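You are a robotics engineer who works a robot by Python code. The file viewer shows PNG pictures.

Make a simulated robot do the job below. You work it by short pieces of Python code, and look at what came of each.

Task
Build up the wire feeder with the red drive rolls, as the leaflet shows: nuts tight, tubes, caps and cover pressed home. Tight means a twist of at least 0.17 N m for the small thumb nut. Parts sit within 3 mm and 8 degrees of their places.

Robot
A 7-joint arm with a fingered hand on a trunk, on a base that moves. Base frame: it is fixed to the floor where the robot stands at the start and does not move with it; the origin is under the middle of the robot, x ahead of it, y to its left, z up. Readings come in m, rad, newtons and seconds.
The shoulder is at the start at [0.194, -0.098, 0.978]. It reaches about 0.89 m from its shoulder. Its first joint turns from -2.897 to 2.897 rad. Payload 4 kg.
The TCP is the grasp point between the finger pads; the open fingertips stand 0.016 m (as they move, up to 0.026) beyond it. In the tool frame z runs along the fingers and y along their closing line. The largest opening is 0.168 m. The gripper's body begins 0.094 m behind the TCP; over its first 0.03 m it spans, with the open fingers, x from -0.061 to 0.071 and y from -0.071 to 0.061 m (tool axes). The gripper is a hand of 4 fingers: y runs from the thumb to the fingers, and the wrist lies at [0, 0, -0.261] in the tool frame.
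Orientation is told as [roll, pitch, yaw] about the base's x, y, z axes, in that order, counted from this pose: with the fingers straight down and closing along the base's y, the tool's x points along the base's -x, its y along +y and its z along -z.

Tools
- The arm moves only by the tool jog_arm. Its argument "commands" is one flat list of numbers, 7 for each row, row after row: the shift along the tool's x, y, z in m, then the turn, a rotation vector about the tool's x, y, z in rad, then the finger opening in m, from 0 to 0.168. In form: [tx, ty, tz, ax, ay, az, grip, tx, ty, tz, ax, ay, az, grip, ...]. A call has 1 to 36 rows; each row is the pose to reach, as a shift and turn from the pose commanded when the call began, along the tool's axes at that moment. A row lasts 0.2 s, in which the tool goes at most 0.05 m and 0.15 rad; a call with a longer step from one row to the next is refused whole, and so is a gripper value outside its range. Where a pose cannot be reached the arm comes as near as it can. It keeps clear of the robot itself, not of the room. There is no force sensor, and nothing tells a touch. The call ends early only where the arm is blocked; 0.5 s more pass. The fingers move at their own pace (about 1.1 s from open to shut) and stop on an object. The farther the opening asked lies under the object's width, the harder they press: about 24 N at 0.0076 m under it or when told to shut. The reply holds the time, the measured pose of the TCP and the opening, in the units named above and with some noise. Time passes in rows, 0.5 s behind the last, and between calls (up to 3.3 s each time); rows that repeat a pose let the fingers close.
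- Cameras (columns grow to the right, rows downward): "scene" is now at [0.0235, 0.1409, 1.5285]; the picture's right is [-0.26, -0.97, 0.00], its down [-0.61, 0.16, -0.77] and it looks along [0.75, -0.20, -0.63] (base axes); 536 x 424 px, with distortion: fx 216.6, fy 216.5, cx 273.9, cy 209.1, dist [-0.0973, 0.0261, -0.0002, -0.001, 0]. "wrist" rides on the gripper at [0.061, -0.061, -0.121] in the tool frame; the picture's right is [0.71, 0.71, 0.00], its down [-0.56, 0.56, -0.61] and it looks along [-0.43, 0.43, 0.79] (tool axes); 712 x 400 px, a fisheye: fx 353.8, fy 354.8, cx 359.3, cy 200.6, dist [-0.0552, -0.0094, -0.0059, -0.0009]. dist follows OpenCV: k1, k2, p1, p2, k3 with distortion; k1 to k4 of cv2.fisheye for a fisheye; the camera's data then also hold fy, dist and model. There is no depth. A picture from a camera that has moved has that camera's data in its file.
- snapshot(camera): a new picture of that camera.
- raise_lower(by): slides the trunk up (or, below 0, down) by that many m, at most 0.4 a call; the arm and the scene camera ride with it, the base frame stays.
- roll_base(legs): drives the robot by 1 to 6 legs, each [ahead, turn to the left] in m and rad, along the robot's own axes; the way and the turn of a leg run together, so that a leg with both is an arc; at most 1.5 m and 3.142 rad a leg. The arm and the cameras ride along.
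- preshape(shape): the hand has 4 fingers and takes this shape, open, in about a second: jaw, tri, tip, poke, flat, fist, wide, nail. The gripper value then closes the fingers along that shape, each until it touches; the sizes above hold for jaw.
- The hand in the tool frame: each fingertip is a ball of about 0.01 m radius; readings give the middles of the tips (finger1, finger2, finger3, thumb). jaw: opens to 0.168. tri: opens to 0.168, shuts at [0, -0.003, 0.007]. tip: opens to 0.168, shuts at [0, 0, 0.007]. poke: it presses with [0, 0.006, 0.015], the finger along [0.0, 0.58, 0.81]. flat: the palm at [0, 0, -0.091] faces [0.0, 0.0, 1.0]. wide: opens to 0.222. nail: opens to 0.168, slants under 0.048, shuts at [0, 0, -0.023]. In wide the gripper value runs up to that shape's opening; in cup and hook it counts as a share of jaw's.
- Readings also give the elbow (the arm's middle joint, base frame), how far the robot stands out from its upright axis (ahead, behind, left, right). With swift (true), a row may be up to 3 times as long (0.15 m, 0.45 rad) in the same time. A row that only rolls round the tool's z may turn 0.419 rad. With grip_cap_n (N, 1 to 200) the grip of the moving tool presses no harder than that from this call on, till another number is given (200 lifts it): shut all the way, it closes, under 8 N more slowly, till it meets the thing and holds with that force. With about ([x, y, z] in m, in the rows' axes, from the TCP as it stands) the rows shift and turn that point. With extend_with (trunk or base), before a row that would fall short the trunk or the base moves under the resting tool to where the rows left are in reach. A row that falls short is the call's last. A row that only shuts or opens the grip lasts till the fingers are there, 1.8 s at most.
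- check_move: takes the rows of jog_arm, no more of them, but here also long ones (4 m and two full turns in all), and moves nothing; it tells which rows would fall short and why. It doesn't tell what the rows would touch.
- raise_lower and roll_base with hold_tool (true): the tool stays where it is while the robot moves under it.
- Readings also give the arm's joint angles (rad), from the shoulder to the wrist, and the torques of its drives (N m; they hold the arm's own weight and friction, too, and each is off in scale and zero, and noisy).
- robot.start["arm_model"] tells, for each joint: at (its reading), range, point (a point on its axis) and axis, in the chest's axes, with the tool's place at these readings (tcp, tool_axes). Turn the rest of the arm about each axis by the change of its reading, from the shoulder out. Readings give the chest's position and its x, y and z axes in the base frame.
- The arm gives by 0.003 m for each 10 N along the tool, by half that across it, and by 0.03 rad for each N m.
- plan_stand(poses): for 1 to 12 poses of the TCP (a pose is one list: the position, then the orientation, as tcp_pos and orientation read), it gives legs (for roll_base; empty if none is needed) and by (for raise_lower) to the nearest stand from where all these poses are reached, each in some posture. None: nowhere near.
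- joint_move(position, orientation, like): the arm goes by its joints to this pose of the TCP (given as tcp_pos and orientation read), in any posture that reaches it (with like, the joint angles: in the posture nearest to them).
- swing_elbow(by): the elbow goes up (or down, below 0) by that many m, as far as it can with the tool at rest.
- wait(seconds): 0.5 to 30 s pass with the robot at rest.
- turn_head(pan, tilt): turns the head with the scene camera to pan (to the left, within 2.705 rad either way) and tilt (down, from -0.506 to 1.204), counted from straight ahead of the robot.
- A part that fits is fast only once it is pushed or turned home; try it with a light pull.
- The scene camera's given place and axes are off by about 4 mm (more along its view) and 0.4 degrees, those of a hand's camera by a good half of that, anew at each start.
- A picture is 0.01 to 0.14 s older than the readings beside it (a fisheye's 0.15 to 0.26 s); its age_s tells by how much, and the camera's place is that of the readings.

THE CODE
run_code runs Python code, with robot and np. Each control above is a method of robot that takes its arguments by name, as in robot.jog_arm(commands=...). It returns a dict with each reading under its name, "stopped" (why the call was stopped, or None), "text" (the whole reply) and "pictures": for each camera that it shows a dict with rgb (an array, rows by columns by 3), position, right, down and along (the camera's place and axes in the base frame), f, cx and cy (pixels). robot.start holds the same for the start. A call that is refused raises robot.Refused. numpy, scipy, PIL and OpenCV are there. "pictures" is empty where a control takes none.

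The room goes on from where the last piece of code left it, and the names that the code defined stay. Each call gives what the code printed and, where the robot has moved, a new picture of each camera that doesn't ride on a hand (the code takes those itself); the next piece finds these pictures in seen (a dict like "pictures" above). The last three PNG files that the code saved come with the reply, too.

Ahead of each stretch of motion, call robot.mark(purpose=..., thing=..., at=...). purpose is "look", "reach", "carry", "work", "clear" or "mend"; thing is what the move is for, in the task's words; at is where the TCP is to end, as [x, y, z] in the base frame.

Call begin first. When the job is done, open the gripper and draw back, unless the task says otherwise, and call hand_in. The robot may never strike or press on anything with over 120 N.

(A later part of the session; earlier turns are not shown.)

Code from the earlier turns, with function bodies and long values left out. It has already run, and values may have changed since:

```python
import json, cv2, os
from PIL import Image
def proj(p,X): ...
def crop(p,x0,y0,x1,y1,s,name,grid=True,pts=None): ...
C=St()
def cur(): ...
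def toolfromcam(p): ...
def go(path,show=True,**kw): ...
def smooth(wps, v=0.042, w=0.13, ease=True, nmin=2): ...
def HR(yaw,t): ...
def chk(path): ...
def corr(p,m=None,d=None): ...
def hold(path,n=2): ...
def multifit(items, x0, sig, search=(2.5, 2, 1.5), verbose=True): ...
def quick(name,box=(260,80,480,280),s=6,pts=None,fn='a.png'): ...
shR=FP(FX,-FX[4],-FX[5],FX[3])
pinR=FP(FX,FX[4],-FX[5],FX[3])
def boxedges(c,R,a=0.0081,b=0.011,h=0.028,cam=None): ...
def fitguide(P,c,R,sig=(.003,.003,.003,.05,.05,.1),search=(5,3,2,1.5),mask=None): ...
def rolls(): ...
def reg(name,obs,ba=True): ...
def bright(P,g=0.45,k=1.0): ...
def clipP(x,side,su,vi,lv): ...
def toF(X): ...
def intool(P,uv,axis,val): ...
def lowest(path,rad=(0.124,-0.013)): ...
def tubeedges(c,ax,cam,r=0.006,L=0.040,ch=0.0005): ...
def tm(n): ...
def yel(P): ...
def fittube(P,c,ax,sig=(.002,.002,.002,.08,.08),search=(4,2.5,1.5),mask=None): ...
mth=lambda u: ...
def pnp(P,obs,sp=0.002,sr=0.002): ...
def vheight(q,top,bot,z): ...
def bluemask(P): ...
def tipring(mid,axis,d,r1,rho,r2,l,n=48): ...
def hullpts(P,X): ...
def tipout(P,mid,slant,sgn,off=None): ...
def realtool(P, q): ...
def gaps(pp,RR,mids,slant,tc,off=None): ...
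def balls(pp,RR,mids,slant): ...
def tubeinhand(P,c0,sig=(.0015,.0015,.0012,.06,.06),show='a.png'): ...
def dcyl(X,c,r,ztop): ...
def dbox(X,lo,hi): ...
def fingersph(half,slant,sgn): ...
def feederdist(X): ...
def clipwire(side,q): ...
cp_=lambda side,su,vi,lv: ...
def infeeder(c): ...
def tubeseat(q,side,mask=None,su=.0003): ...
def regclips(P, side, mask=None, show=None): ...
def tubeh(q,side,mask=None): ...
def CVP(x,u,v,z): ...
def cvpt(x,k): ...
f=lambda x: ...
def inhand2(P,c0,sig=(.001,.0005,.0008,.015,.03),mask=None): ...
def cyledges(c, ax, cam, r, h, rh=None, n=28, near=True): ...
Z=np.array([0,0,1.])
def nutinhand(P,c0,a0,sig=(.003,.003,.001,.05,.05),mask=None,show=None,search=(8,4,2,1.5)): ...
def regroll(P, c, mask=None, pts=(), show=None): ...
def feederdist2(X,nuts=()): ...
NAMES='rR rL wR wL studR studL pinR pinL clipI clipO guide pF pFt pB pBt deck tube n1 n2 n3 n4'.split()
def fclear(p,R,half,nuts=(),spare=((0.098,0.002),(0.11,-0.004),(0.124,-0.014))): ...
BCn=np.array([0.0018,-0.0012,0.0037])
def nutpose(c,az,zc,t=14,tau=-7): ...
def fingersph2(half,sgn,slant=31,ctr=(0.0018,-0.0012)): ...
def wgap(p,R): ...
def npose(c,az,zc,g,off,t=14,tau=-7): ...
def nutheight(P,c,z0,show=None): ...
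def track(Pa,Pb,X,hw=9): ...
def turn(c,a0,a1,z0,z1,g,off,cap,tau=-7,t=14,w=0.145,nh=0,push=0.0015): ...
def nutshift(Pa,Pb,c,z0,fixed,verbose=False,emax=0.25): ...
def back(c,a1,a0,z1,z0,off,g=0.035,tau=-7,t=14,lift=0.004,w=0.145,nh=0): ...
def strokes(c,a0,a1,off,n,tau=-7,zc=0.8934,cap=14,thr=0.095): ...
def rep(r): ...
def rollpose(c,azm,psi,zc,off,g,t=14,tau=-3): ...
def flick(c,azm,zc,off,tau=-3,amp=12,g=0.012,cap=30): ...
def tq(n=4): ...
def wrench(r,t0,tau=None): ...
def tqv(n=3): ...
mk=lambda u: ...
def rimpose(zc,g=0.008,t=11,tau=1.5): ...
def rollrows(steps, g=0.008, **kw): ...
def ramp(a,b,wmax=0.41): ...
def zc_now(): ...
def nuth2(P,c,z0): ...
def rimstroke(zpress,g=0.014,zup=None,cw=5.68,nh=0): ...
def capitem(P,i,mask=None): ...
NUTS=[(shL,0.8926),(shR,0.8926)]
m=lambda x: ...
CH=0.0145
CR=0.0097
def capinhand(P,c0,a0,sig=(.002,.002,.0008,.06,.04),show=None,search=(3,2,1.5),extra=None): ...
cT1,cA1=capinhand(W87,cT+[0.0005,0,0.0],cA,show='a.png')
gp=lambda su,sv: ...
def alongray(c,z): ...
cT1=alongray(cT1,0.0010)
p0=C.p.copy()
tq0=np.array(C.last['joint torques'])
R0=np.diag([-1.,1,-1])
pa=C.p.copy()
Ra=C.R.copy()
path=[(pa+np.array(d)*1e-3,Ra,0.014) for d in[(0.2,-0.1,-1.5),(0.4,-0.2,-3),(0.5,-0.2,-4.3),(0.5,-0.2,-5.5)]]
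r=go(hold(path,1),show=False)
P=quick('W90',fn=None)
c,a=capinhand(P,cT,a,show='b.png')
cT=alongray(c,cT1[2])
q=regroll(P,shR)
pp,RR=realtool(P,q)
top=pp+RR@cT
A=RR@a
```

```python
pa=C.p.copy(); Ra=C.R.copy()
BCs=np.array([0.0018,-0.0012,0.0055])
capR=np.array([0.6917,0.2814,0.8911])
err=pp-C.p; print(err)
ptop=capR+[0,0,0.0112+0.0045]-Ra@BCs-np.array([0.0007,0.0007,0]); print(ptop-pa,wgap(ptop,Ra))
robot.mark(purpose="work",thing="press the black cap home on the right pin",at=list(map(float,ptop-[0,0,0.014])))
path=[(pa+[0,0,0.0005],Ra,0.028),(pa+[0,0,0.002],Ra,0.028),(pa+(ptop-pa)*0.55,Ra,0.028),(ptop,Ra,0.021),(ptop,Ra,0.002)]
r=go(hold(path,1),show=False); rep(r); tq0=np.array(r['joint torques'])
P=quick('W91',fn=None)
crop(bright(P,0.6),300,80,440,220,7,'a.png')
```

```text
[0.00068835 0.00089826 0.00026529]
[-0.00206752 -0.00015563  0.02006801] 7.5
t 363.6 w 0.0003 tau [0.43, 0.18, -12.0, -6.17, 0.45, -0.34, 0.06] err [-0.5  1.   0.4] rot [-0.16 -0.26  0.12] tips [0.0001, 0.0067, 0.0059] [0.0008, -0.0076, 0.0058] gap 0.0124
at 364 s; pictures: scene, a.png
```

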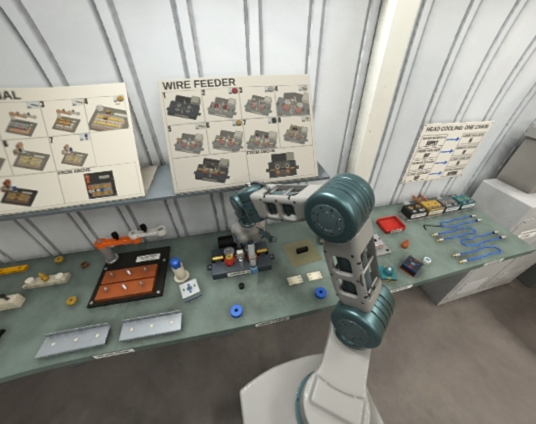

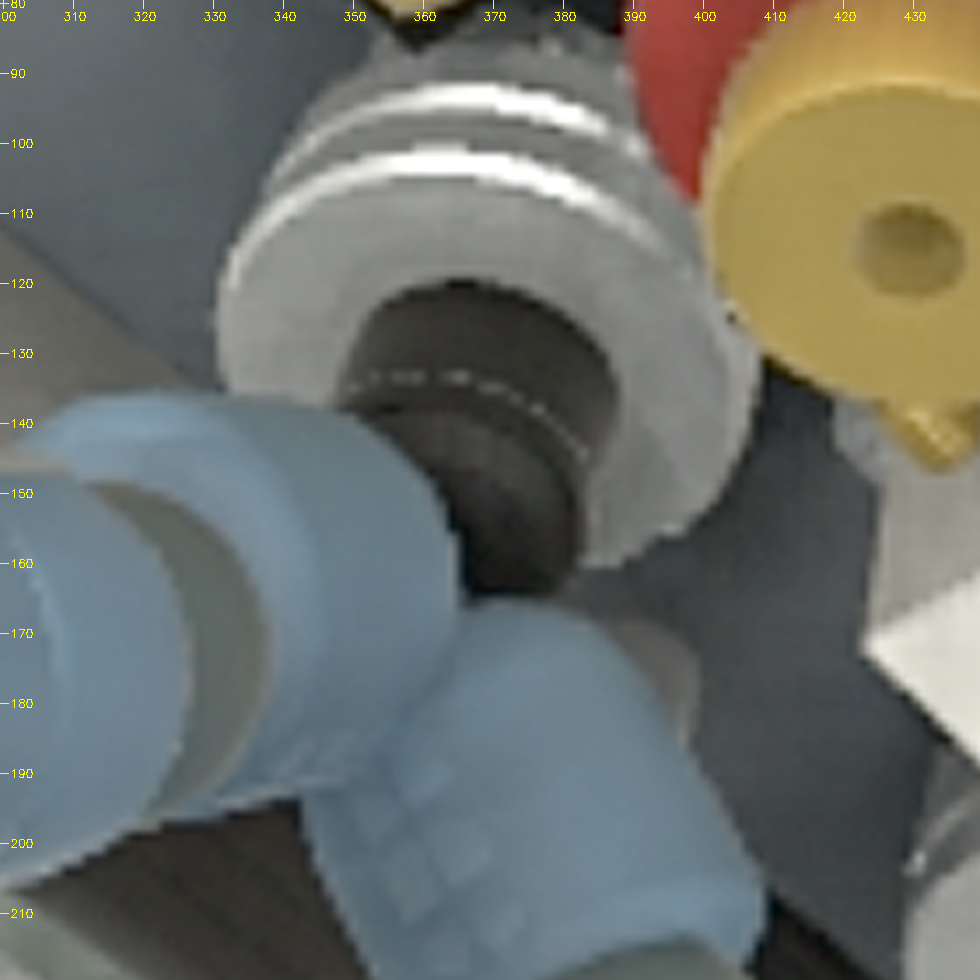

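```python
def capfit(P,q,c0,mask,show=None,box=(330,100,410,180)):
    qq=dict(bright(P,0.5)); qq.update({k:q[k] for k in('position','right','down','along')}); qq['done']=True
    def m(x):
        X,T=cyledges(x,Z,q['position'],CR,CH); return X[28:],T[28:]
    x,sd=multifit([(qq,m,mask)],c0,np.array([.0004,.0004,.003]),search=(4,2,1.5))
    print('cap top',x.round(4),(sd*1000).round(2))
    if show: crop(bright(P,0.5),*box,12,show,pts=proj(q,m(x)[0]))
    return x
q=regroll(W91,shR); x=capfit(W91,q,capR,lambda u:(u[:,1]<140)|(u[:,0]>375),'b.png')
pa=C.p.copy(); Ra=C.R.copy()
path=[(pa-[0,0,d*1e-3],Ra,0.002) for d in(3,6,8.5,10.5)]
r=go(hold(path,1),show=False); rep(r); print(wrench(r,tq0))
P=quick('W92',fn=None)
crop(bright(P,0.6),300,80,440,220,7,'a.png')
q=regroll(P,shR); print('tool err',(realtool(P,q)[0]-C.p)*1000); x=capfit(P,q,capR,lambda u:(u[:,1]<150)&(u[:,0]>358),'c.png')
```

```text
roll fix [ 1.11 -0.68 -1.05  0.   -0.06  0.04] n 77 res 0.21
n [38] med 0.189
cap top [0.6916 0.2816 0.8904] [0.37 0.24 0.56]
t 365.1 w 0.0003 tau [-1.63, -0.29, -4.42, -2.11, -0.91, 0.31, 0.13] err [ 0.3 -0.4  7.9] rot [ 0.22 -0.38 -0.16] tips [0.0004, 0.008, 0.0072] [0.0002, -0.0058, 0.0065] gap 0.0136
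[-2.  -3.6 18.2]
roll fix [ 1.84 -0.37 -0.31  0.13  0.04  0.02] n 75 res 0.21
tool err [ 0.36533683 -0.31092948  6.68316031]
n [25] med 0.105
cap top [0.6917 0.2814 0.8906] [0.34 0.25 0.5 ]
at 365 s; pictures: scene, b.png, a.png, c.png
```

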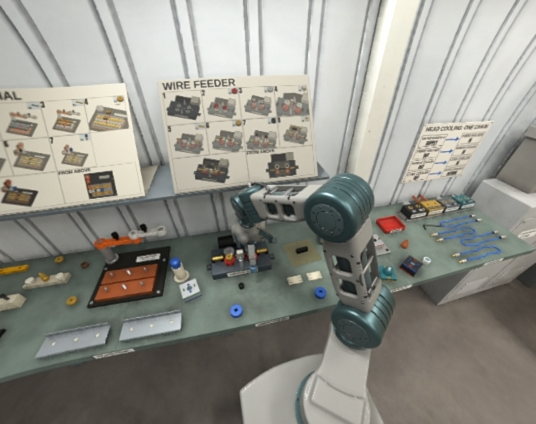

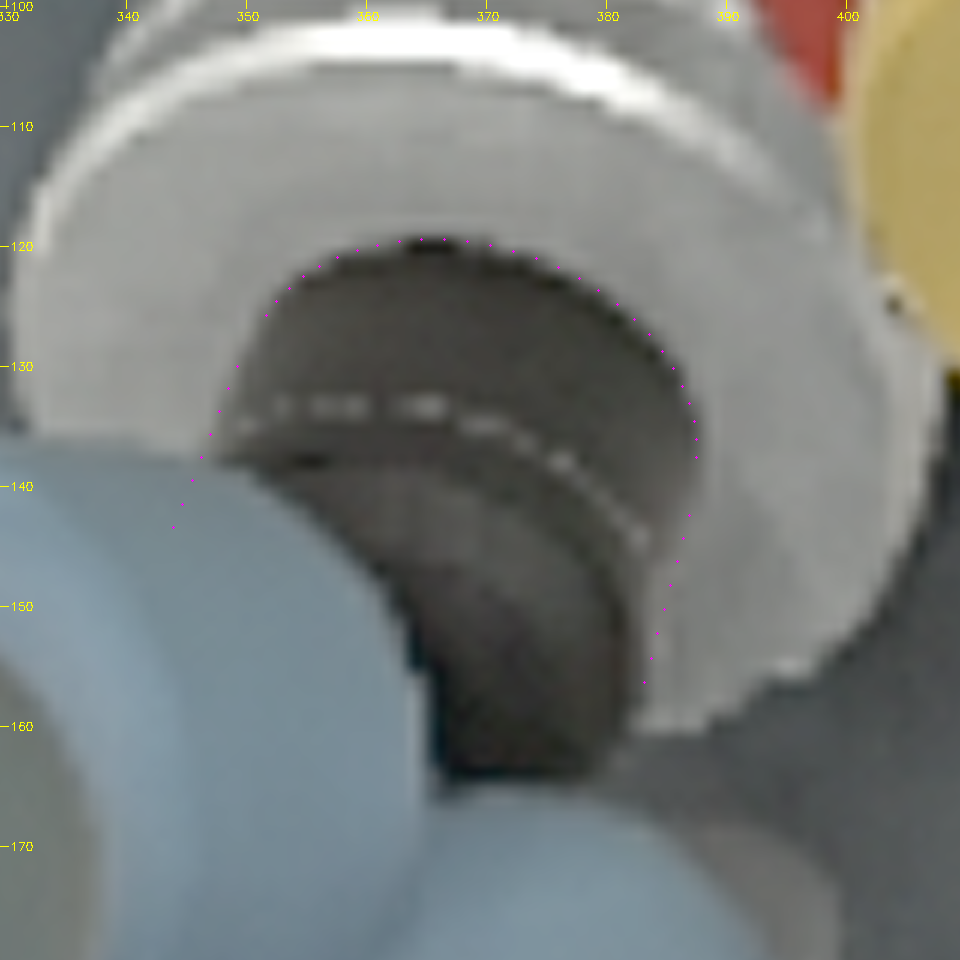

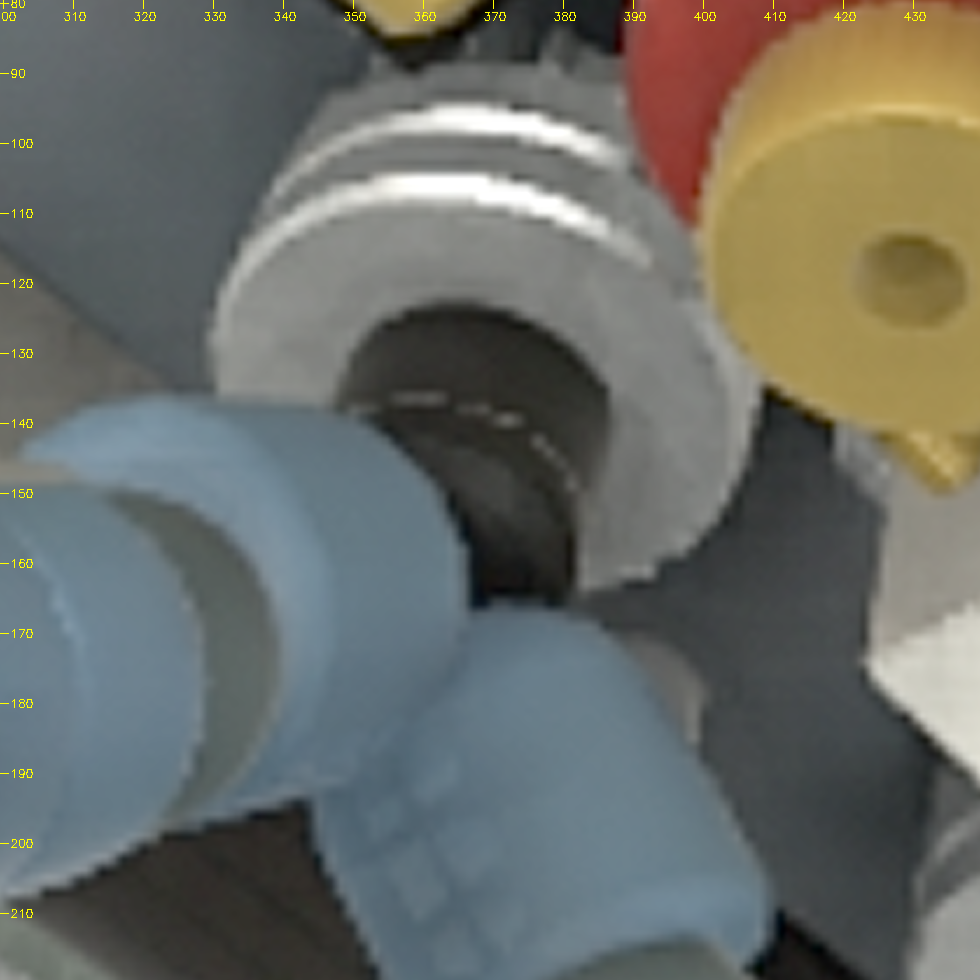

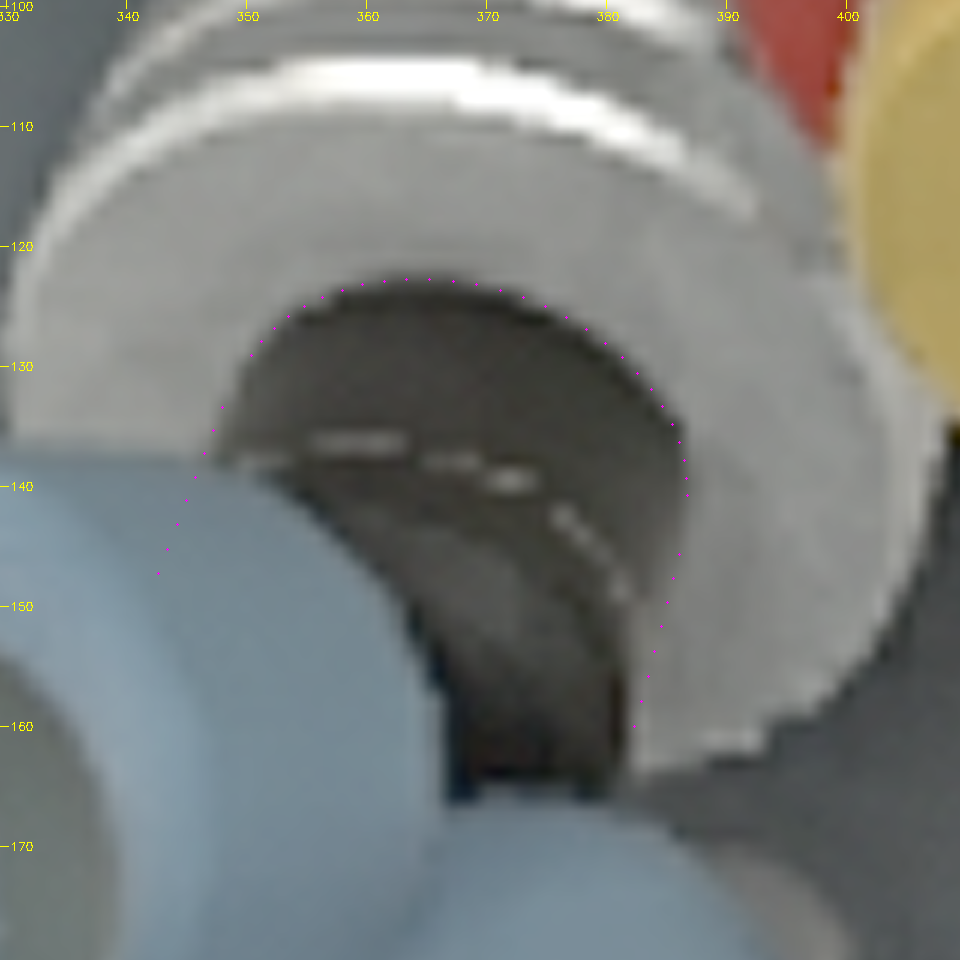

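```python
pb=C.p.copy()
path=[(pb-[0,0,d*1e-3],Ra,0.002) for d in(2.5,5)]
r=go(hold(path,1),show=False); rep(r); print(wrench(r,tq0))
P=quick('W93',fn=None)
crop(bright(P,0.6),300,80,440,220,7,'a.png')
q=regroll(P,shR); print('tool err',(realtool(P,q)[0]-C.p)*1000); x=capfit(P,q,capR,lambda u:(u[:,1]<150)&(u[:,0]>358),'c.png')
```

```text
t 365.8 w 0.0003 tau [-1.63, -1.03, -0.63, 0.95, -1.61, 0.72, 0.1] err [ 0.2 -0.6 12.7] rot [ 0.16 -0.67 -0.35] tips [0.0004, 0.008, 0.0072] [-0.0002, -0.0055, 0.0059] gap 0.0156
[-2.1 -4.6 27.5]
roll fix [ 1.67  0.04 -0.91  0.1   0.01  0.01] n 76 res 0.19
tool err [ 0.24828647 -0.43347269 11.80182341]
n [25] med 0.11199999999999999
cap top [0.6917 0.2814 0.8906] [0.34 0.25 0.49]
at 366 s; pictures: scene, a.png, c.png
```

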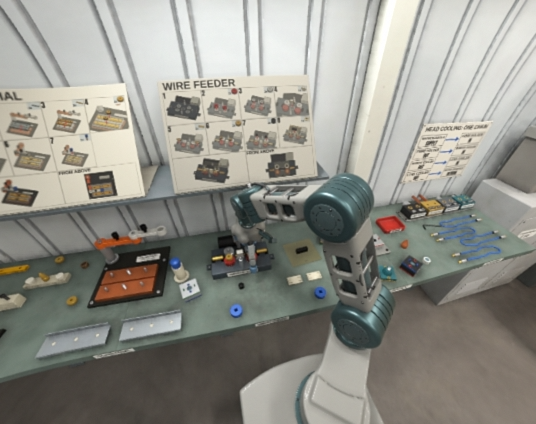

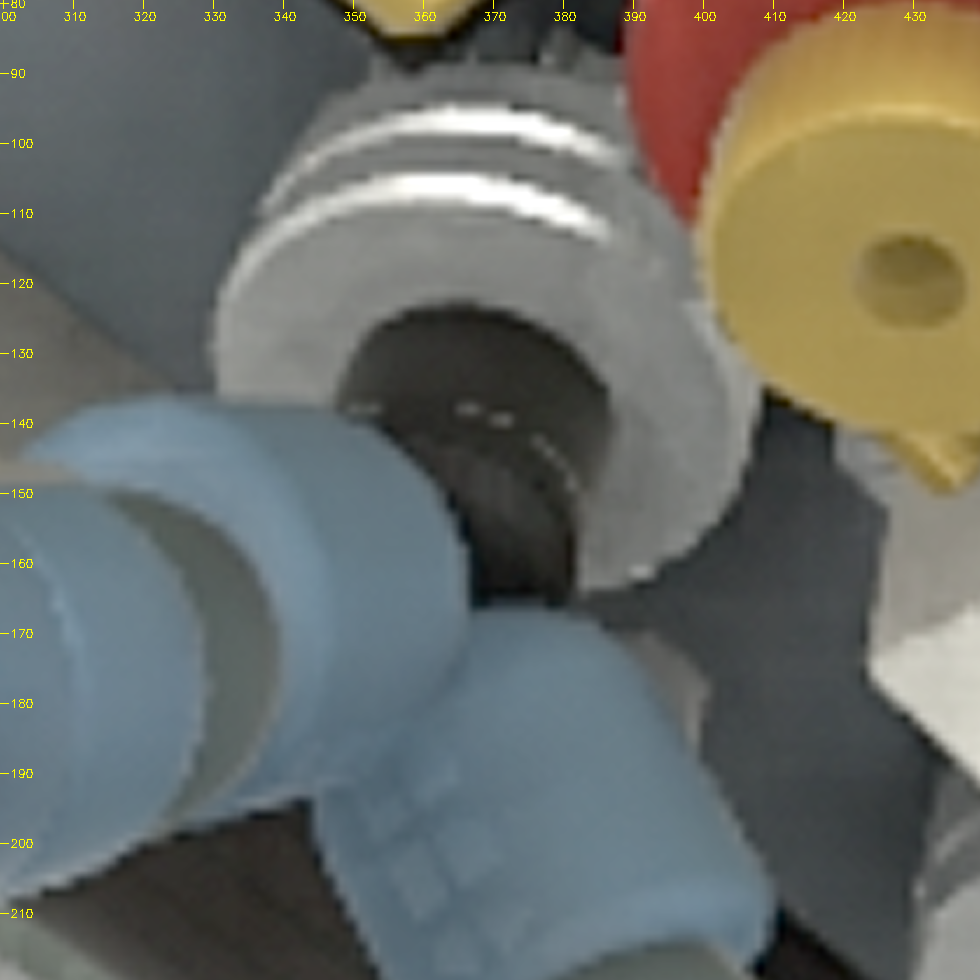

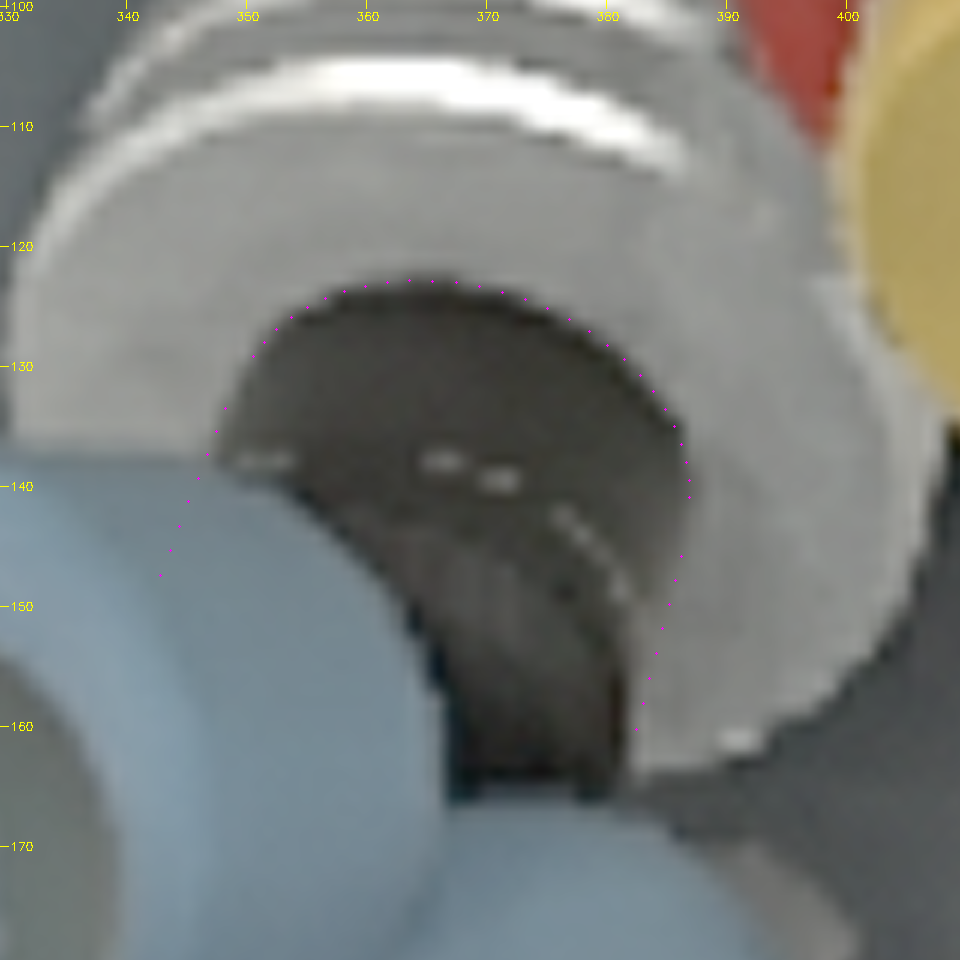

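```python
def rect(P,q,c,z,half=0.025,n=900,g=0.6,circles=()):
    xs=np.linspace(half,-half,n); X,Y=np.meshgrid(c[0]+xs,c[1]+xs,indexing='ij')
    u=proj(q,np.c_[X.ravel(),Y.ravel(),np.full(n*n,z)]).astype(np.float32).reshape(n,n,2)
    o=cv2.remap(bright(P,g)['rgb'],u[...,0],u[...,1],cv2.INTER_CUBIC); o=np.ascontiguousarray(o)
    for cc,rr in circles:
        for t in np.linspace(0,2*np.pi,60,endpoint=False):
            x=cc[0]+rr*np.cos(t); y=cc[1]+rr*np.sin(t); cv2.circle(o,(int(round((c[1]+half-y)/(2*half)*(n-1))),int(round((c[0]+half-x)/(2*half)*(n-1)))),1,(255,0,255),-1)
    return o
q91=regroll(W91,shR)
cc=np.array([0.6918,0.2816])
Image.fromarray(rect(W91,q91,cc,0.8766,circles=[(cc,0.0097),(cc,0.019)])).save('a.png')
```

```text
roll fix [ 1.11 -0.68 -1.05  0.   -0.06  0.04] n 77 res 0.21
at 366 s; pictures: a.png
```

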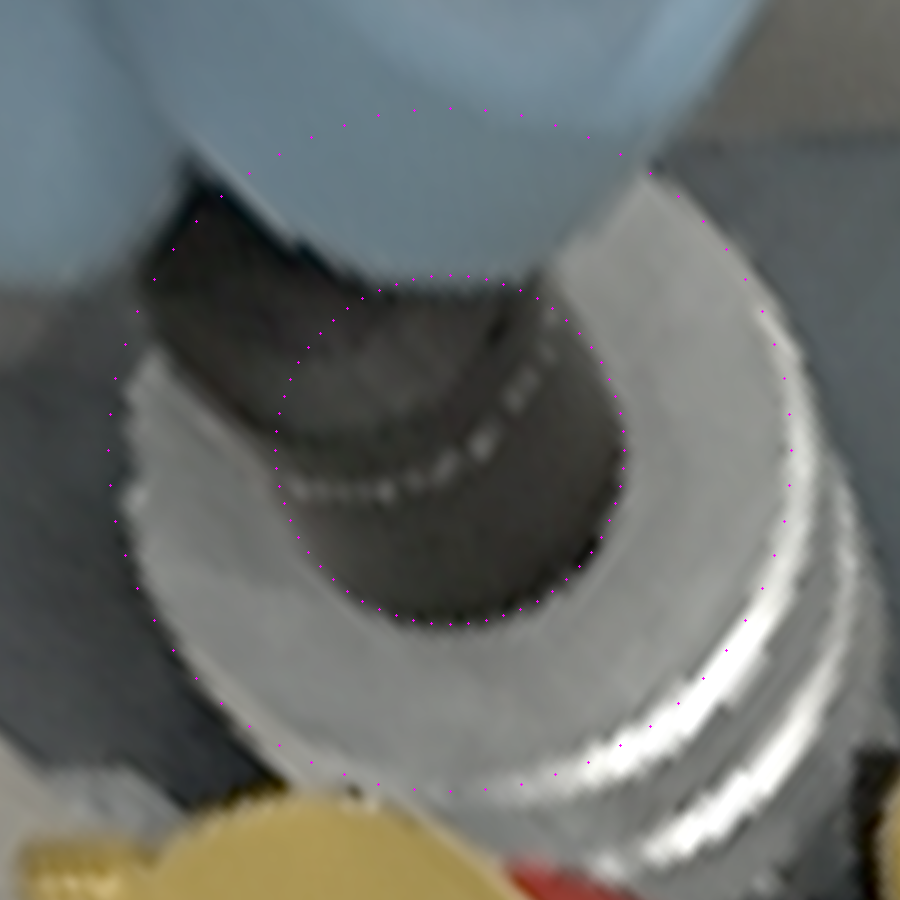

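```python
ppin=np.array(W90['cmd'][0]); print(ppin,ptop)
robot.mark(purpose="work",thing="try the right cap with a light pull",at=list(map(float,ppin+[0,0,0.003])))
path=[(ptop-[0,0,0.008],Ra,0.002),(ptop-[0,0,0.002],Ra,0.002),(ptop-[0,0,0.001],Ra,0.029),(ptop-[0,0,0.003],Ra,0.029),((ptop+ppin)/2-[0,0,0.002],Ra,0.028),(ppin,Ra,0.027),(ppin,Ra,0.027)]
r=go(path,show=False); rep(r)
r=go([(ppin,Ra,0.014)],show=False,grip_cap_n=2.5); rep(r); tq1=np.array(r['joint torques'])
P=quick('W94',fn=None)
crop(bright(P,0.6),300,100,440,240,7,'a.png')
```

```text
[0.69304952 0.28205563 0.89251901] [0.69098201 0.2819     0.91258703]
t 367.5 w 0.0275 tau [0.72, -0.12, -12.36, -5.91, 0.39, -0.39, 0.07] err [-1.3  0.9  1.6] rot [ 0.05  0.14 -0.1 ] tips [0.0003, 0.0229, 0.0065] [-0.0001, -0.0232, 0.0069] gap 0.0115
t 368.6 w 0.0207 tau [-0.46, -0.29, -12.33, -6.39, 0.24, -0.49, 0.04] err [-1.2  0.5  1.5] rot [-0.05  0.14 -0.13] tips [0.0002, 0.0195, 0.0062] [0.0004, -0.0189, 0.007] gap 0.0112
at 369 s; pictures: scene, a.png
```

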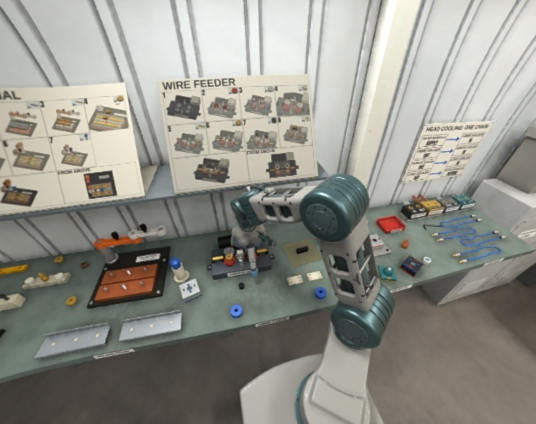

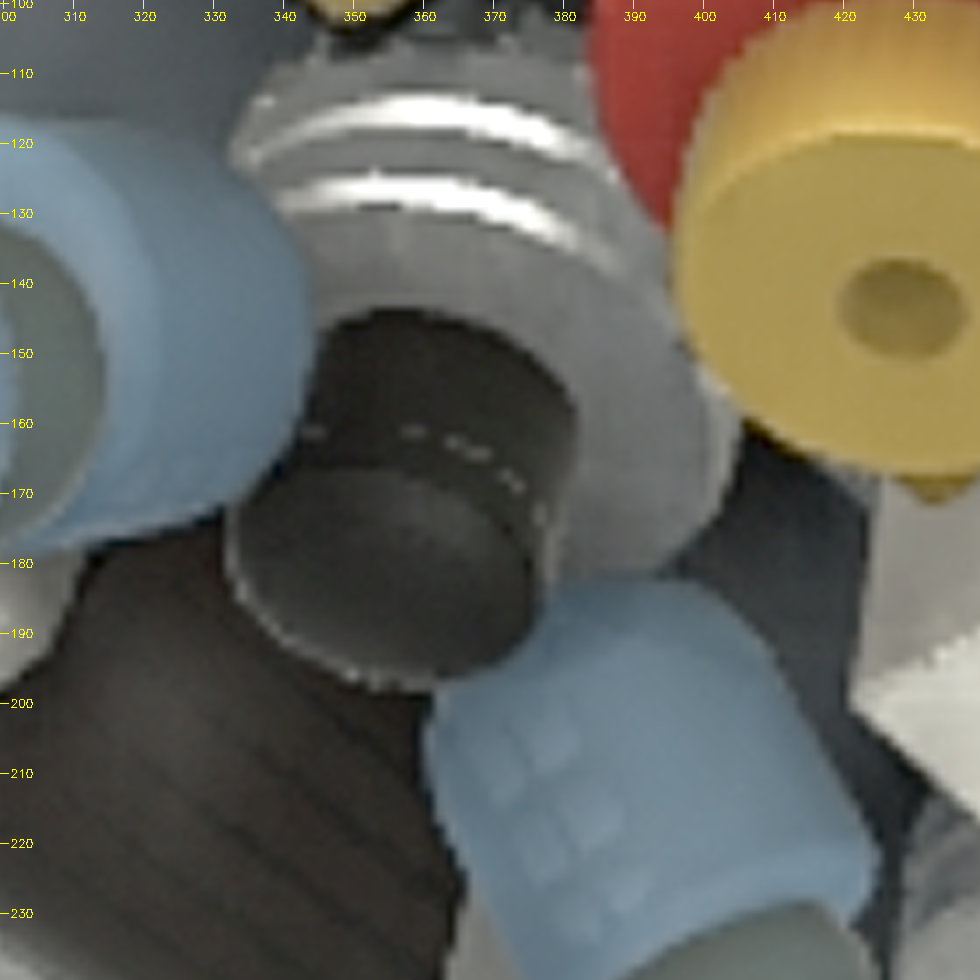

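```python
r=go(hold([(ppin+[0,0,0.002],Ra,0.014),(ppin+[0,0,0.0035],Ra,0.014)],1),show=False); rep(r); print(wrench(r,tq1))
P=quick('W95',fn=None)
crop(bright(P,0.6),300,100,440,240,7,'a.png')
for P in(W90,W94,W95):
    q=regroll(P,shR); print('tool',realtool(P,q)[0].round(4)); x=capfit(P,q,capR,lambda u:(u[:,1]<170)&(u[:,0]>350))
```

```text
t 369.4 w 0.0207 tau [0.0, -0.19, -12.55, -6.45, 0.27, -0.44, 0.04] err [-0.  -0.5 -0.9] rot [0.05 0.14 0.02] tips [-0.0005, 0.0184, 0.0063] [0.0004, -0.0189, 0.007] gap 0.0101
[ 0.2  0.5 -0.7]
roll fix [ 0.95  1.08 -0.65  0.07 -0.12 -0.04] n 75 res 0.21
tool [0.6937 0.283  0.8928]
n [24] med 0.11199999999999999
cap top [0.6917 0.2815 0.8913] [0.34 0.25 0.45]
roll fix [ 1.04  0.6   0.96  0.09 -0.06 -0.02] n 74 res 0.2
tool [0.6933 0.2826 0.8917]
n [23] med 0.196
cap top [0.6917 0.2814 0.8908] [0.34 0.25 0.45]
roll fix [ 1.59  0.75 -0.73  0.02 -0.1  -0.03] n 76 res 0.2
tool [0.6933 0.2825 0.8938]
n [25] med 0.20299999999999999
cap top [0.6917 0.2814 0.8908] [0.34 0.26 0.46]
at 369 s; pictures: scene, a.png
```

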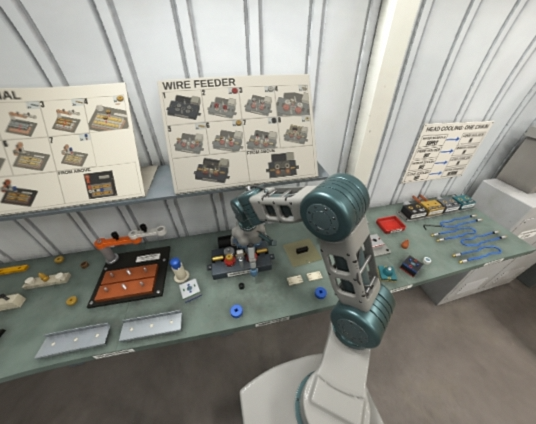

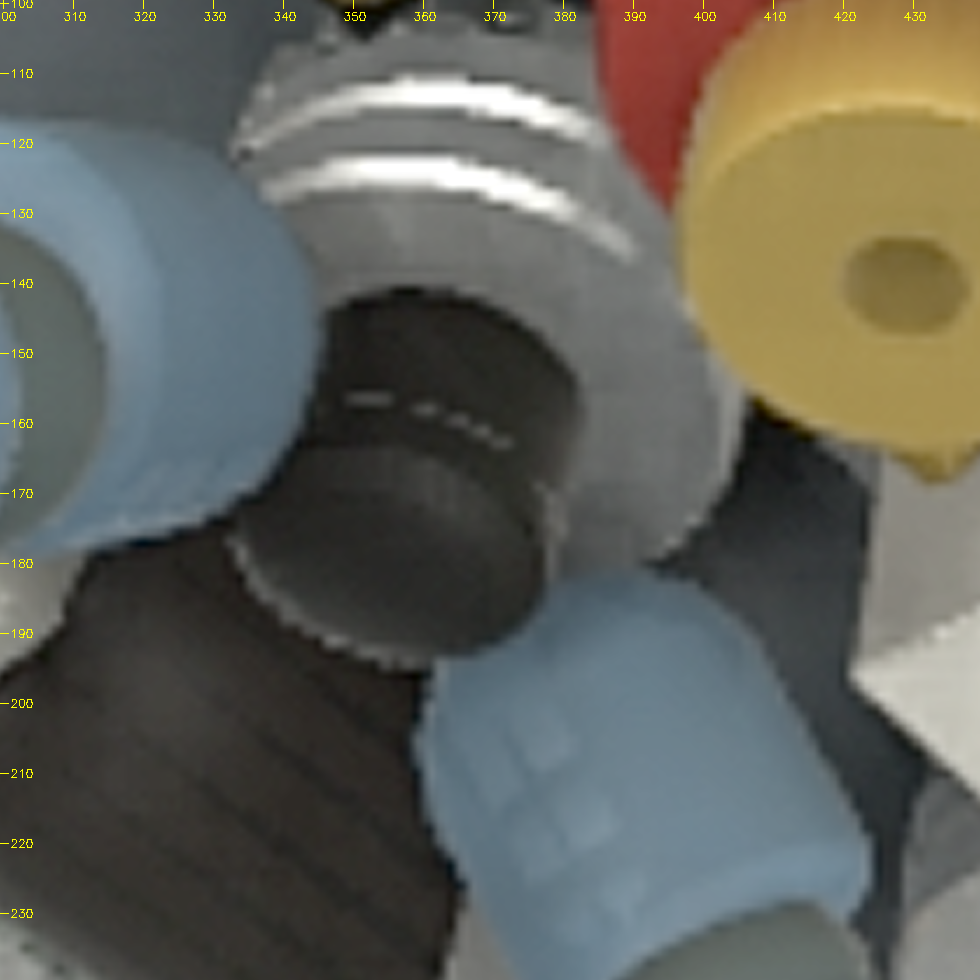

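```python
NUTS_=list(NUTS); print(NUTS, NAMES)
cap2=np.array([0.5613,0.3318,0.8342])
for P in (W88,W91,W95):
    q=regroll(P,shR); qq=dict(bright(P,0.7)); qq.update({k:q[k] for k in('position','right','down','along')}); qq['done']=True
    m=lambda x:cyledges(np.r_[x,0.8342],Z,q['position'],CR,CH)
    x,sd=multifit([(qq,m,None)],cap2[:2],np.array([.003,.003]),search=(4,2,1.5)); print(x,sd)
u=proj(q,cap2)[0]; crop(qq,int(u[0])-35,int(u[1])-40,int(u[0])+35,int(u[1])+30,12,'a.png',pts=proj(q,m(x)[0]))
```

```text
[(array([0.64953264, 0.35965097, 0.86056508]), 0.8926), (array([0.65051896, 0.28044955, 0.86056508]), 0.8926)] ['rR', 'rL', 'wR', 'wL', 'studR', 'studL', 'pinR', 'pinL', 'clipI', 'clipO', 'guide', 'pF', 'pFt', 'pB', 'pBt', 'deck', 'tube', 'n1', 'n2', 'n3', 'n4']
roll fix [ 0.74 -1.35  0.08 -0.    0.01  0.04] n 77 res 0.2
n [72] med 0.294
[0.56382438 0.33096786] [9.64411870e-05 1.02713263e-04]
roll fix [ 1.11 -0.68 -1.05  0.   -0.06  0.04] n 77 res 0.21
n [37] med 0.371
[0.56280059 0.33067944] [0.00017128 0.0002036 ]
roll fix [ 1.59  0.75 -0.73  0.02 -0.1  -0.03] n 76 res 0.2
n [48] med 0.182
[0.5630622  0.33139003] [0.00011466 0.00012318]
at 369 s; pictures: a.png
```

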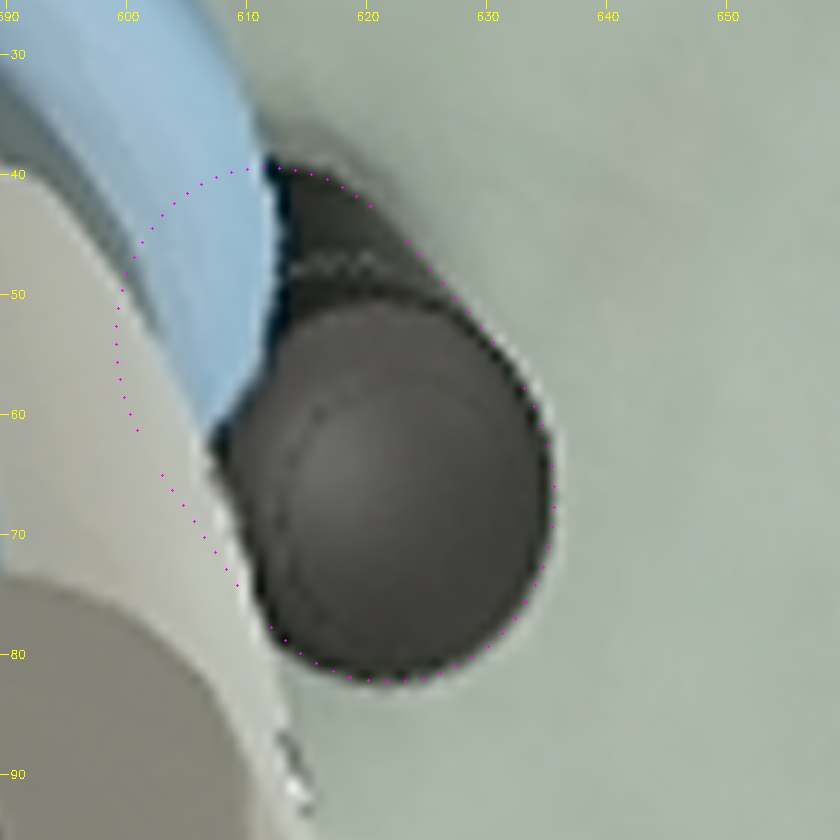

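```python
cap2=np.array([0.5627,0.3312,0.8342])
NUTS2=list(NUTS)+[(capR,0.8925)]
Rc2=HR(-72,8.7); pc2=np.r_[cap2[:2],0.8318]-Rc2@BCn
s0=cur()
wps=[(s0[0]+[0,0,0.0005],s0[1],0.029),(s0[0]+[-0.001,0,0.022],s0[1],0.03),(np.array([0.655,0.292,0.945]),HR(-15,16),0.032),(np.array([0.59,0.322,0.925]),HR(-58,11),0.032),(pc2+[0,0,0.045],Rc2,0.032),(pc2+[0,0,0.014],Rc2,0.032)]
path=[wps[0]]+smooth(wps)
for p,R,g in path: print(p.round(3),fclear(p,R,g/2+0.0112,NUTS2),wgap(p,R),(p+R@[0.124,0,-0.013]).round(3),(p+R@[-0.124,0,-0.013]).round(3))
print(fclear(pc2,Rc2,0.016+0.0112,NUTS2),pc2,(pc2+Rc2@[0.124,0,-0.013]).round(4))
chk(path)
```

```text
[0.693 0.282 0.897] (np.float64(1.7), 'n3', 0) 5.4 [0.571 0.282 0.87 ] [0.807 0.282 0.948]
[0.692 0.282 0.919] (np.float64(14.8), 'n3', 0) 6.4 [0.57  0.283 0.892] [0.806 0.282 0.97 ]
[0.676 0.286 0.938] (np.float64(28.0), 'pF', 16) 16.8 [0.555 0.302 0.913] [0.79  0.271 0.986]
[0.655 0.292 0.945] (np.float64(35.9), 'pFt', 0) 31.0 [0.536 0.324 0.923] [0.767 0.262 0.992]
[0.642 0.297 0.944] (np.float64(28.6), 'pFt', 0) 38.3 [0.528 0.344 0.925] [0.749 0.253 0.989]
[0.63  0.302 0.943] (np.float64(22.8), 'pFt', 0) 42.9 [0.523 0.364 0.925] [0.732 0.244 0.986]
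[0.62  0.308 0.94 ] (np.float64(17.8), 'pFt', 0) 45.9 [0.522 0.383 0.924] [0.714 0.236 0.981]
[0.61  0.313 0.935] (np.float64(13.1), 'pFt', 0) 48.0 [0.522 0.4   0.921] [0.694 0.23  0.975]
[0.6   0.318 0.93 ] (np.float64(9.4), 'pFt', 0) 50.3 [0.523 0.416 0.918] [0.673 0.224 0.968]
[0.587 0.323 0.923] (np.float64(9.6), 'pFt', 0) 54.1 [0.524 0.43  0.913] [0.648 0.22  0.959]
[0.57  0.329 0.902] (np.float64(16.2), 'pF', 2) 63.6 [0.521 0.443 0.895] [0.618 0.218 0.936]
[0.564 0.33  0.869] (np.float64(11.4), 'deck', 2) 64.5 [0.526 0.449 0.863] [0.601 0.216 0.9  ]
[0.564 0.33  0.85 ] (np.float64(3.8), 'deck', 5) 64.5 [0.526 0.449 0.844] [0.601 0.216 0.881]
(np.float64(-4.0), 'deck', 6) [0.56421815 0.33041089 0.8357297 ] [0.5257 0.4489 0.8298]
at 369 s; pictures: scene
```

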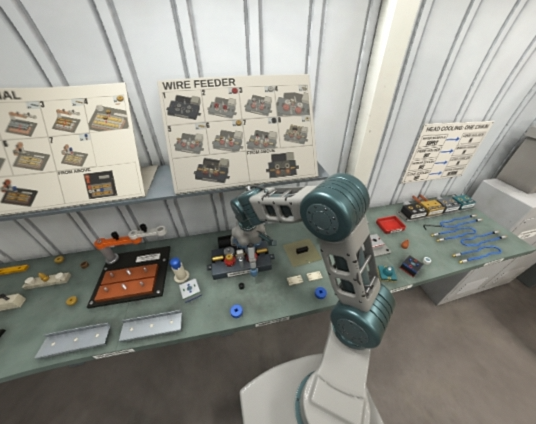

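```python
def fclear2(p,R,half,nuts):
    S=np.vstack([fingersph2(half,1),fingersph2(half,-1)]); d=feederdist2(p+S[:,:3]@R.T,nuts)-S[:,3]; i,j=np.unravel_index(d.argmin(),d.shape); a=(round(float(d.min())*1000,1),NAMES[i],int(j))
    S=np.array([[sg*a_,0,b,rr] for sg in(1,-1) for a_,b,rr in((0.098,0.002,.011),(0.11,-0.004,.011),(0.124,-0.014,.011),(0.11,-0.028,.0125),(0.095,-0.043,.0125),(0.08,-0.057,.015))]+[[0,-0.057,-0.044,.014],[0,0.057,-0.044,.014]])
    d=feederdist2(p+S[:,:3]@R.T,nuts)-S[:,3]; i,j=np.unravel_index(d.argmin(),d.shape)
    return a,(round(float(d.min())*1000,1),NAMES[i],int(j))
for az in(-40,-50,-55,-60,-65,-72,-80,-90):
    R_=HR(az,8.7); p_=np.r_[cap2[:2],0.8318]-R_@BCn
    print(az,fclear2(p_,R_,0.0135+0.0093,NUTS2),fclear2(p_,R_,0.016+0.0093,NUTS2)[0],(p_+R_@[-0.124,0,-0.013]).round(3),(p_+R_@[-0.098,0,0.003]).round(3))
print(C.last['fingertips'])
```

```text
-40 ((13.5, 'deck', 6), (-19.4, 'deck', 6)) (11.9, 'deck', 6) [0.657 0.254 0.867] [0.639 0.269 0.848]
-50 ((8.0, 'deck', 6), (-19.4, 'deck', 6)) (6.2, 'deck', 6) [0.642 0.239 0.867] [0.627 0.256 0.848]
-55 ((5.7, 'deck', 6), (-18.7, 'deck', 6)) (3.7, 'deck', 6) [0.634 0.232 0.867] [0.62  0.251 0.848]
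-60 ((3.5, 'deck', 6), (-11.7, 'deck', 7)) (1.5, 'deck', 6) [0.625 0.226 0.867] [0.613 0.246 0.848]
-65 ((1.7, 'deck', 6), (-8.4, 'deck', 7)) (-0.4, 'deck', 6) [0.615 0.221 0.867] [0.605 0.242 0.848]
-72 ((-0.4, 'deck', 6), (0.8, 'rL', 13)) (-2.5, 'deck', 6) [0.601 0.216 0.867] [0.594 0.238 0.848]
-80 ((-2.1, 'deck', 6), (0.4, 'rL', 13)) (-4.1, 'deck', 6) [0.585 0.211 0.867] [0.581 0.234 0.848]
-90 ((-3.3, 'deck', 6), (-3.1, 'pF', 13)) (-5.1, 'deck', 6) [0.564 0.209 0.867] [0.564 0.233 0.848]
[[0.1129, 0.0, -0.0052], [-0.0005, 0.0184, 0.0063], [-0.1135, -0.0001, -0.0047], [0.0004, -0.0189, 0.007]]
at 369 s; pictures: none, as the robot has not moved
```

```python
Rc2=HR(-72,8.7); pc2=np.r_[cap2[:2],0.8318]-Rc2@BCn-0.001*Rc2[:,1]
s0=cur()
wps=[(s0[0]+[0,0,0.0005],s0[1],0.029),(s0[0]+[-0.001,0,0.022],s0[1],0.029),(np.array([0.655,0.292,0.945]),HR(-15,16),0.029),(np.array([0.587,0.322,0.927]),HR(-58,11),0.029),(pc2+[-0.002,0,0.048],Rc2,0.025),(pc2+[0,0,0.016],Rc2,0.025)]
path=[wps[0]]+smooth(wps)
print([fclear2(p,R,g/2+0.0093,NUTS2) for p,R,g in path[-6:]])
robot.mark(purpose="reach",thing="second black cap",at=list(map(float,pc2)))
r=go(hold(path,2),show=False,grip_cap_n=8); rep(r); print(r['fingertips'])
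P=quick('W96',fn=None)
q=corr(P); qq=dict(corr(bright(P,0.6)),done=True)
m=lambda x:cyledges(np.r_[x,0.8342],Z,q['position'],CR,CH)
mask=lambda u:(np.hypot(u[:,0]-312,u[:,1]-146)>33)&(np.hypot(u[:,0]-386,u[:,1]-208)>26)
x,sd=multifit([(qq,m,mask)],cap2[:2],np.array([.003,.003]),search=(5,2,1.5)); print(x,sd)
crop(qq,310,100,420,210,9,'a.png',pts=proj(q,m(x)[0]))
Image.fromarray(bright(P,0.6)['rgb']).resize((1424,800),Image.BICUBIC).save('b.png')
pp,RR=toolfromcam(P); print('pinch - cap',(pp+RR@BCn-np.r_[x,0.8342])*1000,(pp-C.p)*1000)
```

```text
[((11.7, 'pFt', 0), (56.2, 'n2', 6)), ((10.9, 'pFt', 0), (50.1, 'n2', 6)), ((14.9, 'pFt', 0), (46.3, 'n2', 6)), ((21.7, 'pF', 3), (35.0, 'pFt', 13)), ((18.0, 'deck', 3), (17.1, 'n1', 13)), ((9.4, 'deck', 5), (8.4, 'n1', 13))]
t 373.3 w 0.0259 tau [0.9, 0.09, -12.57, -5.06, 0.24, 0.13, 0.0] err [ 0.6  1.2 -1.2] rot [ 0.01 -0.24  0.13] tips [0.0005, 0.0217, 0.0057] [-0.0002, -0.022, 0.0057] gap 0.077
[[0.1235, 0.0003, -0.0123], [0.0005, 0.0217, 0.0057], [-0.1239, -0.0003, -0.013], [-0.0002, -0.022, 0.0057]]
n [53] med 0.105
[0.56143102 0.33038163] [8.06362105e-05 8.53585671e-05]
pinch - cap [ 0.06236596  0.21801409 11.17014446] [-0.27076203 -0.29294744 -2.42433879]
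at 373 s; pictures: scene, a.png, b.png
```

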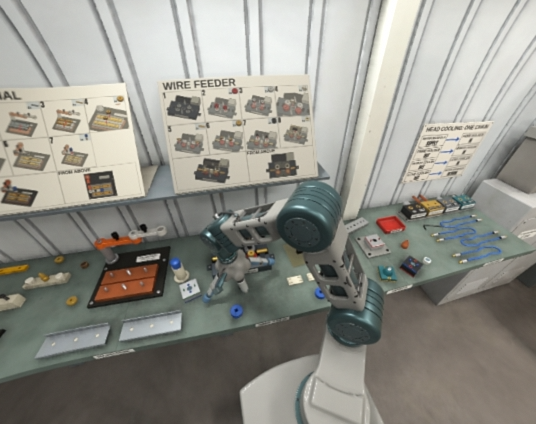

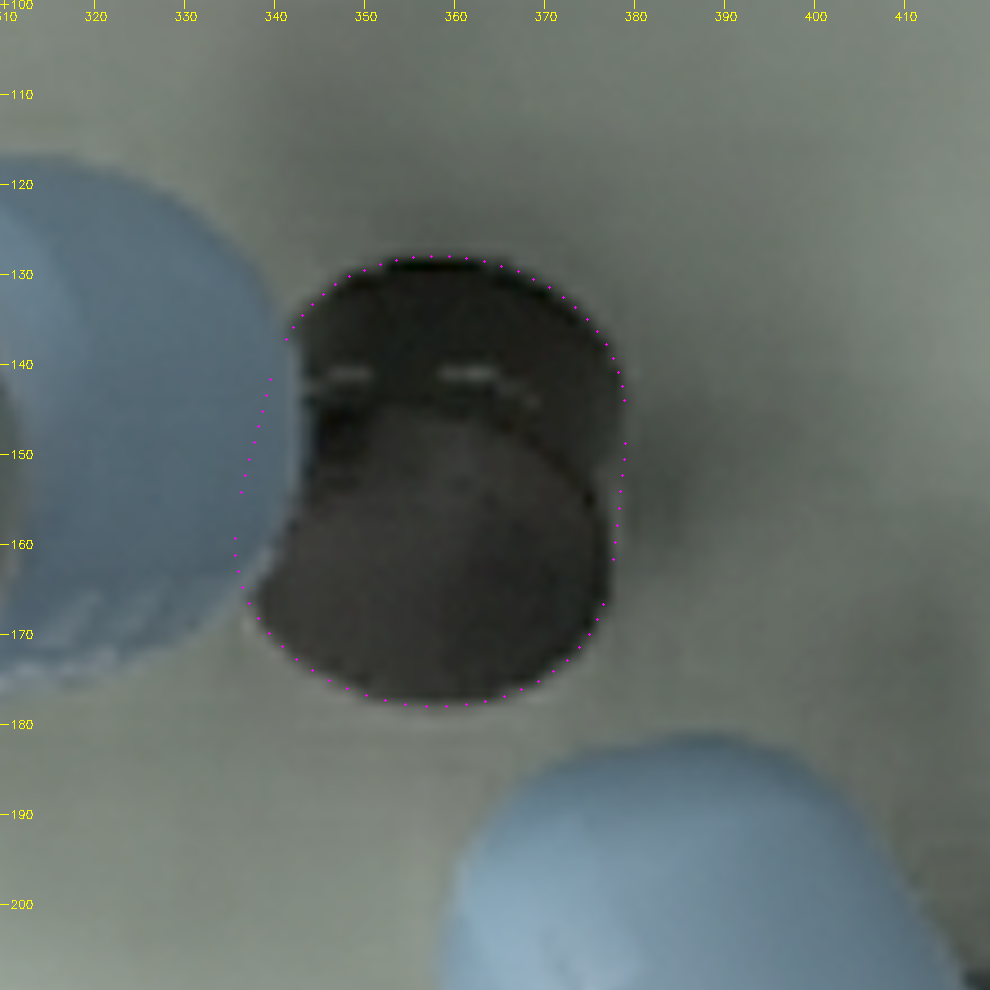

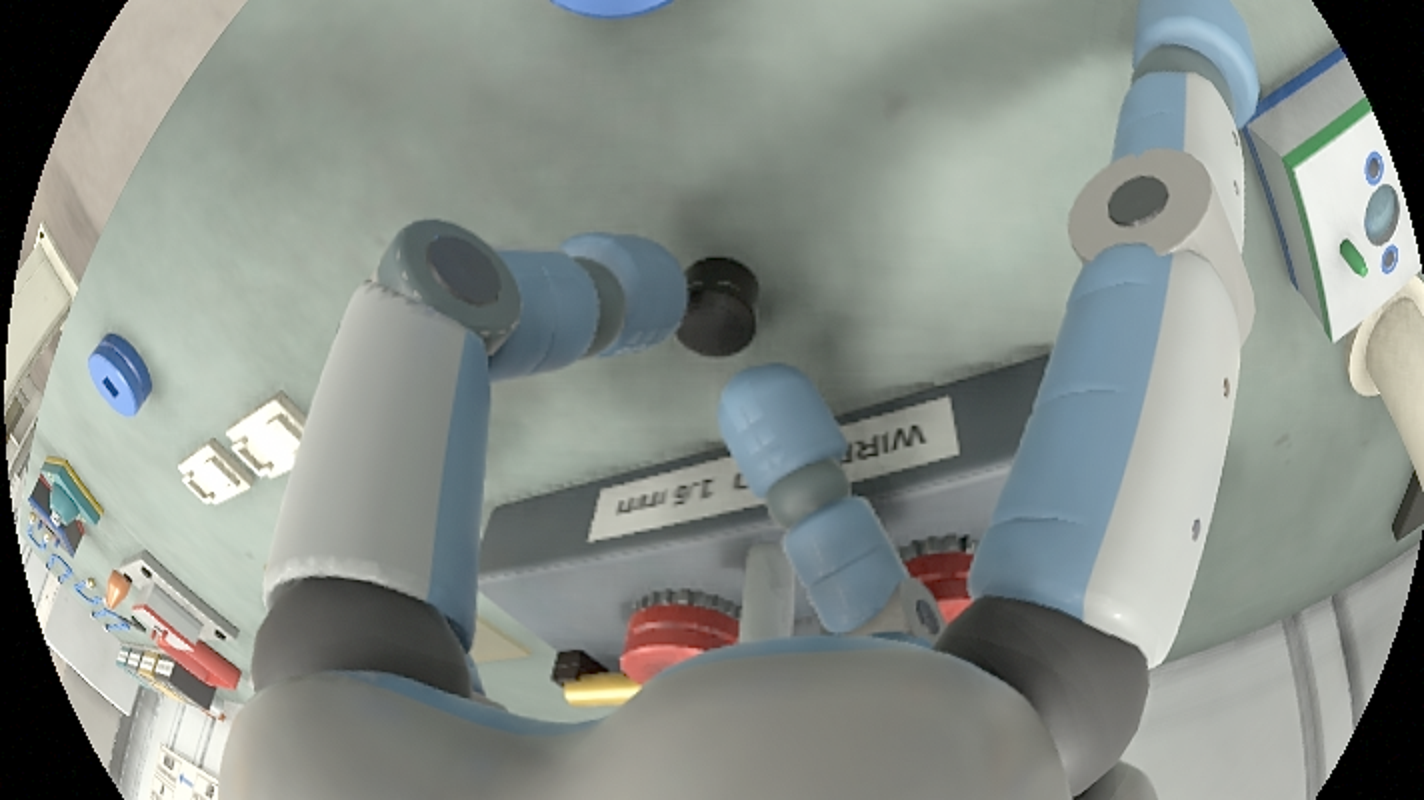

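```python
m3=lambda x:cyledges(x,Z,q['position'],CR,CH)
x3,sd=multifit([(qq,m3,mask)],np.r_[x,0.8342],np.array([.003,.003,.003]),search=(2,1.5)); print(x3,sd)
print('pinch - cap',(pp+RR@BCn-x3)*1000, 'in tool',RR.T@(x3-pp))
for n in('W83','W84','W85','W86'):
    P_=globals().get(n)
    if P_ is not None: print(n,P_['cmd'][0].round(4),P_['cmd'][2],(toolfromcam(P_)[0]-P_['cmd'][0]).round(4))
print([ (np.array(robot.snapshot(camera='wrist')['tcp_pos'])-C.p).round(4) for i in range(3)])
```

```text
n [53] med 0.105
[0.56132105 0.3304496  0.8343791 ] [0.00037428 0.00024854 0.00058732]
pinch - cap [ 0.17233472  0.15004712 10.99104851] in tool [ 0.00337614 -0.00145954  0.01457675]
W83 [0.6516 0.2804 0.892 ] 0.008 [-0.0017  0.      0.0154]
W84 [0.6519 0.2794 0.8905] 0.005 [-0.0012  0.0019  0.0149]
W85 [0.6519 0.2789 0.89  ] 0.005 [-0.0018  0.0018  0.0159]
W86 [0.5494 0.2286 0.8387] 0.032 [ 0.0013 -0.0003 -0.0006]
Traceback (most recent call last):
  File "code182", line 7, in <module>
    print([ (np.array(robot.snapshot(camera='wrist')['tcp_pos'])-C.p).round(4) for i in range(3)])
                      ~~~~~~~~~~~~~~~~~~~~~~~~~~~~~~^^^^^^^^^^^
KeyError: 'tcp_pos'
at 373 s; pictures: none, as the robot has not moved
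```

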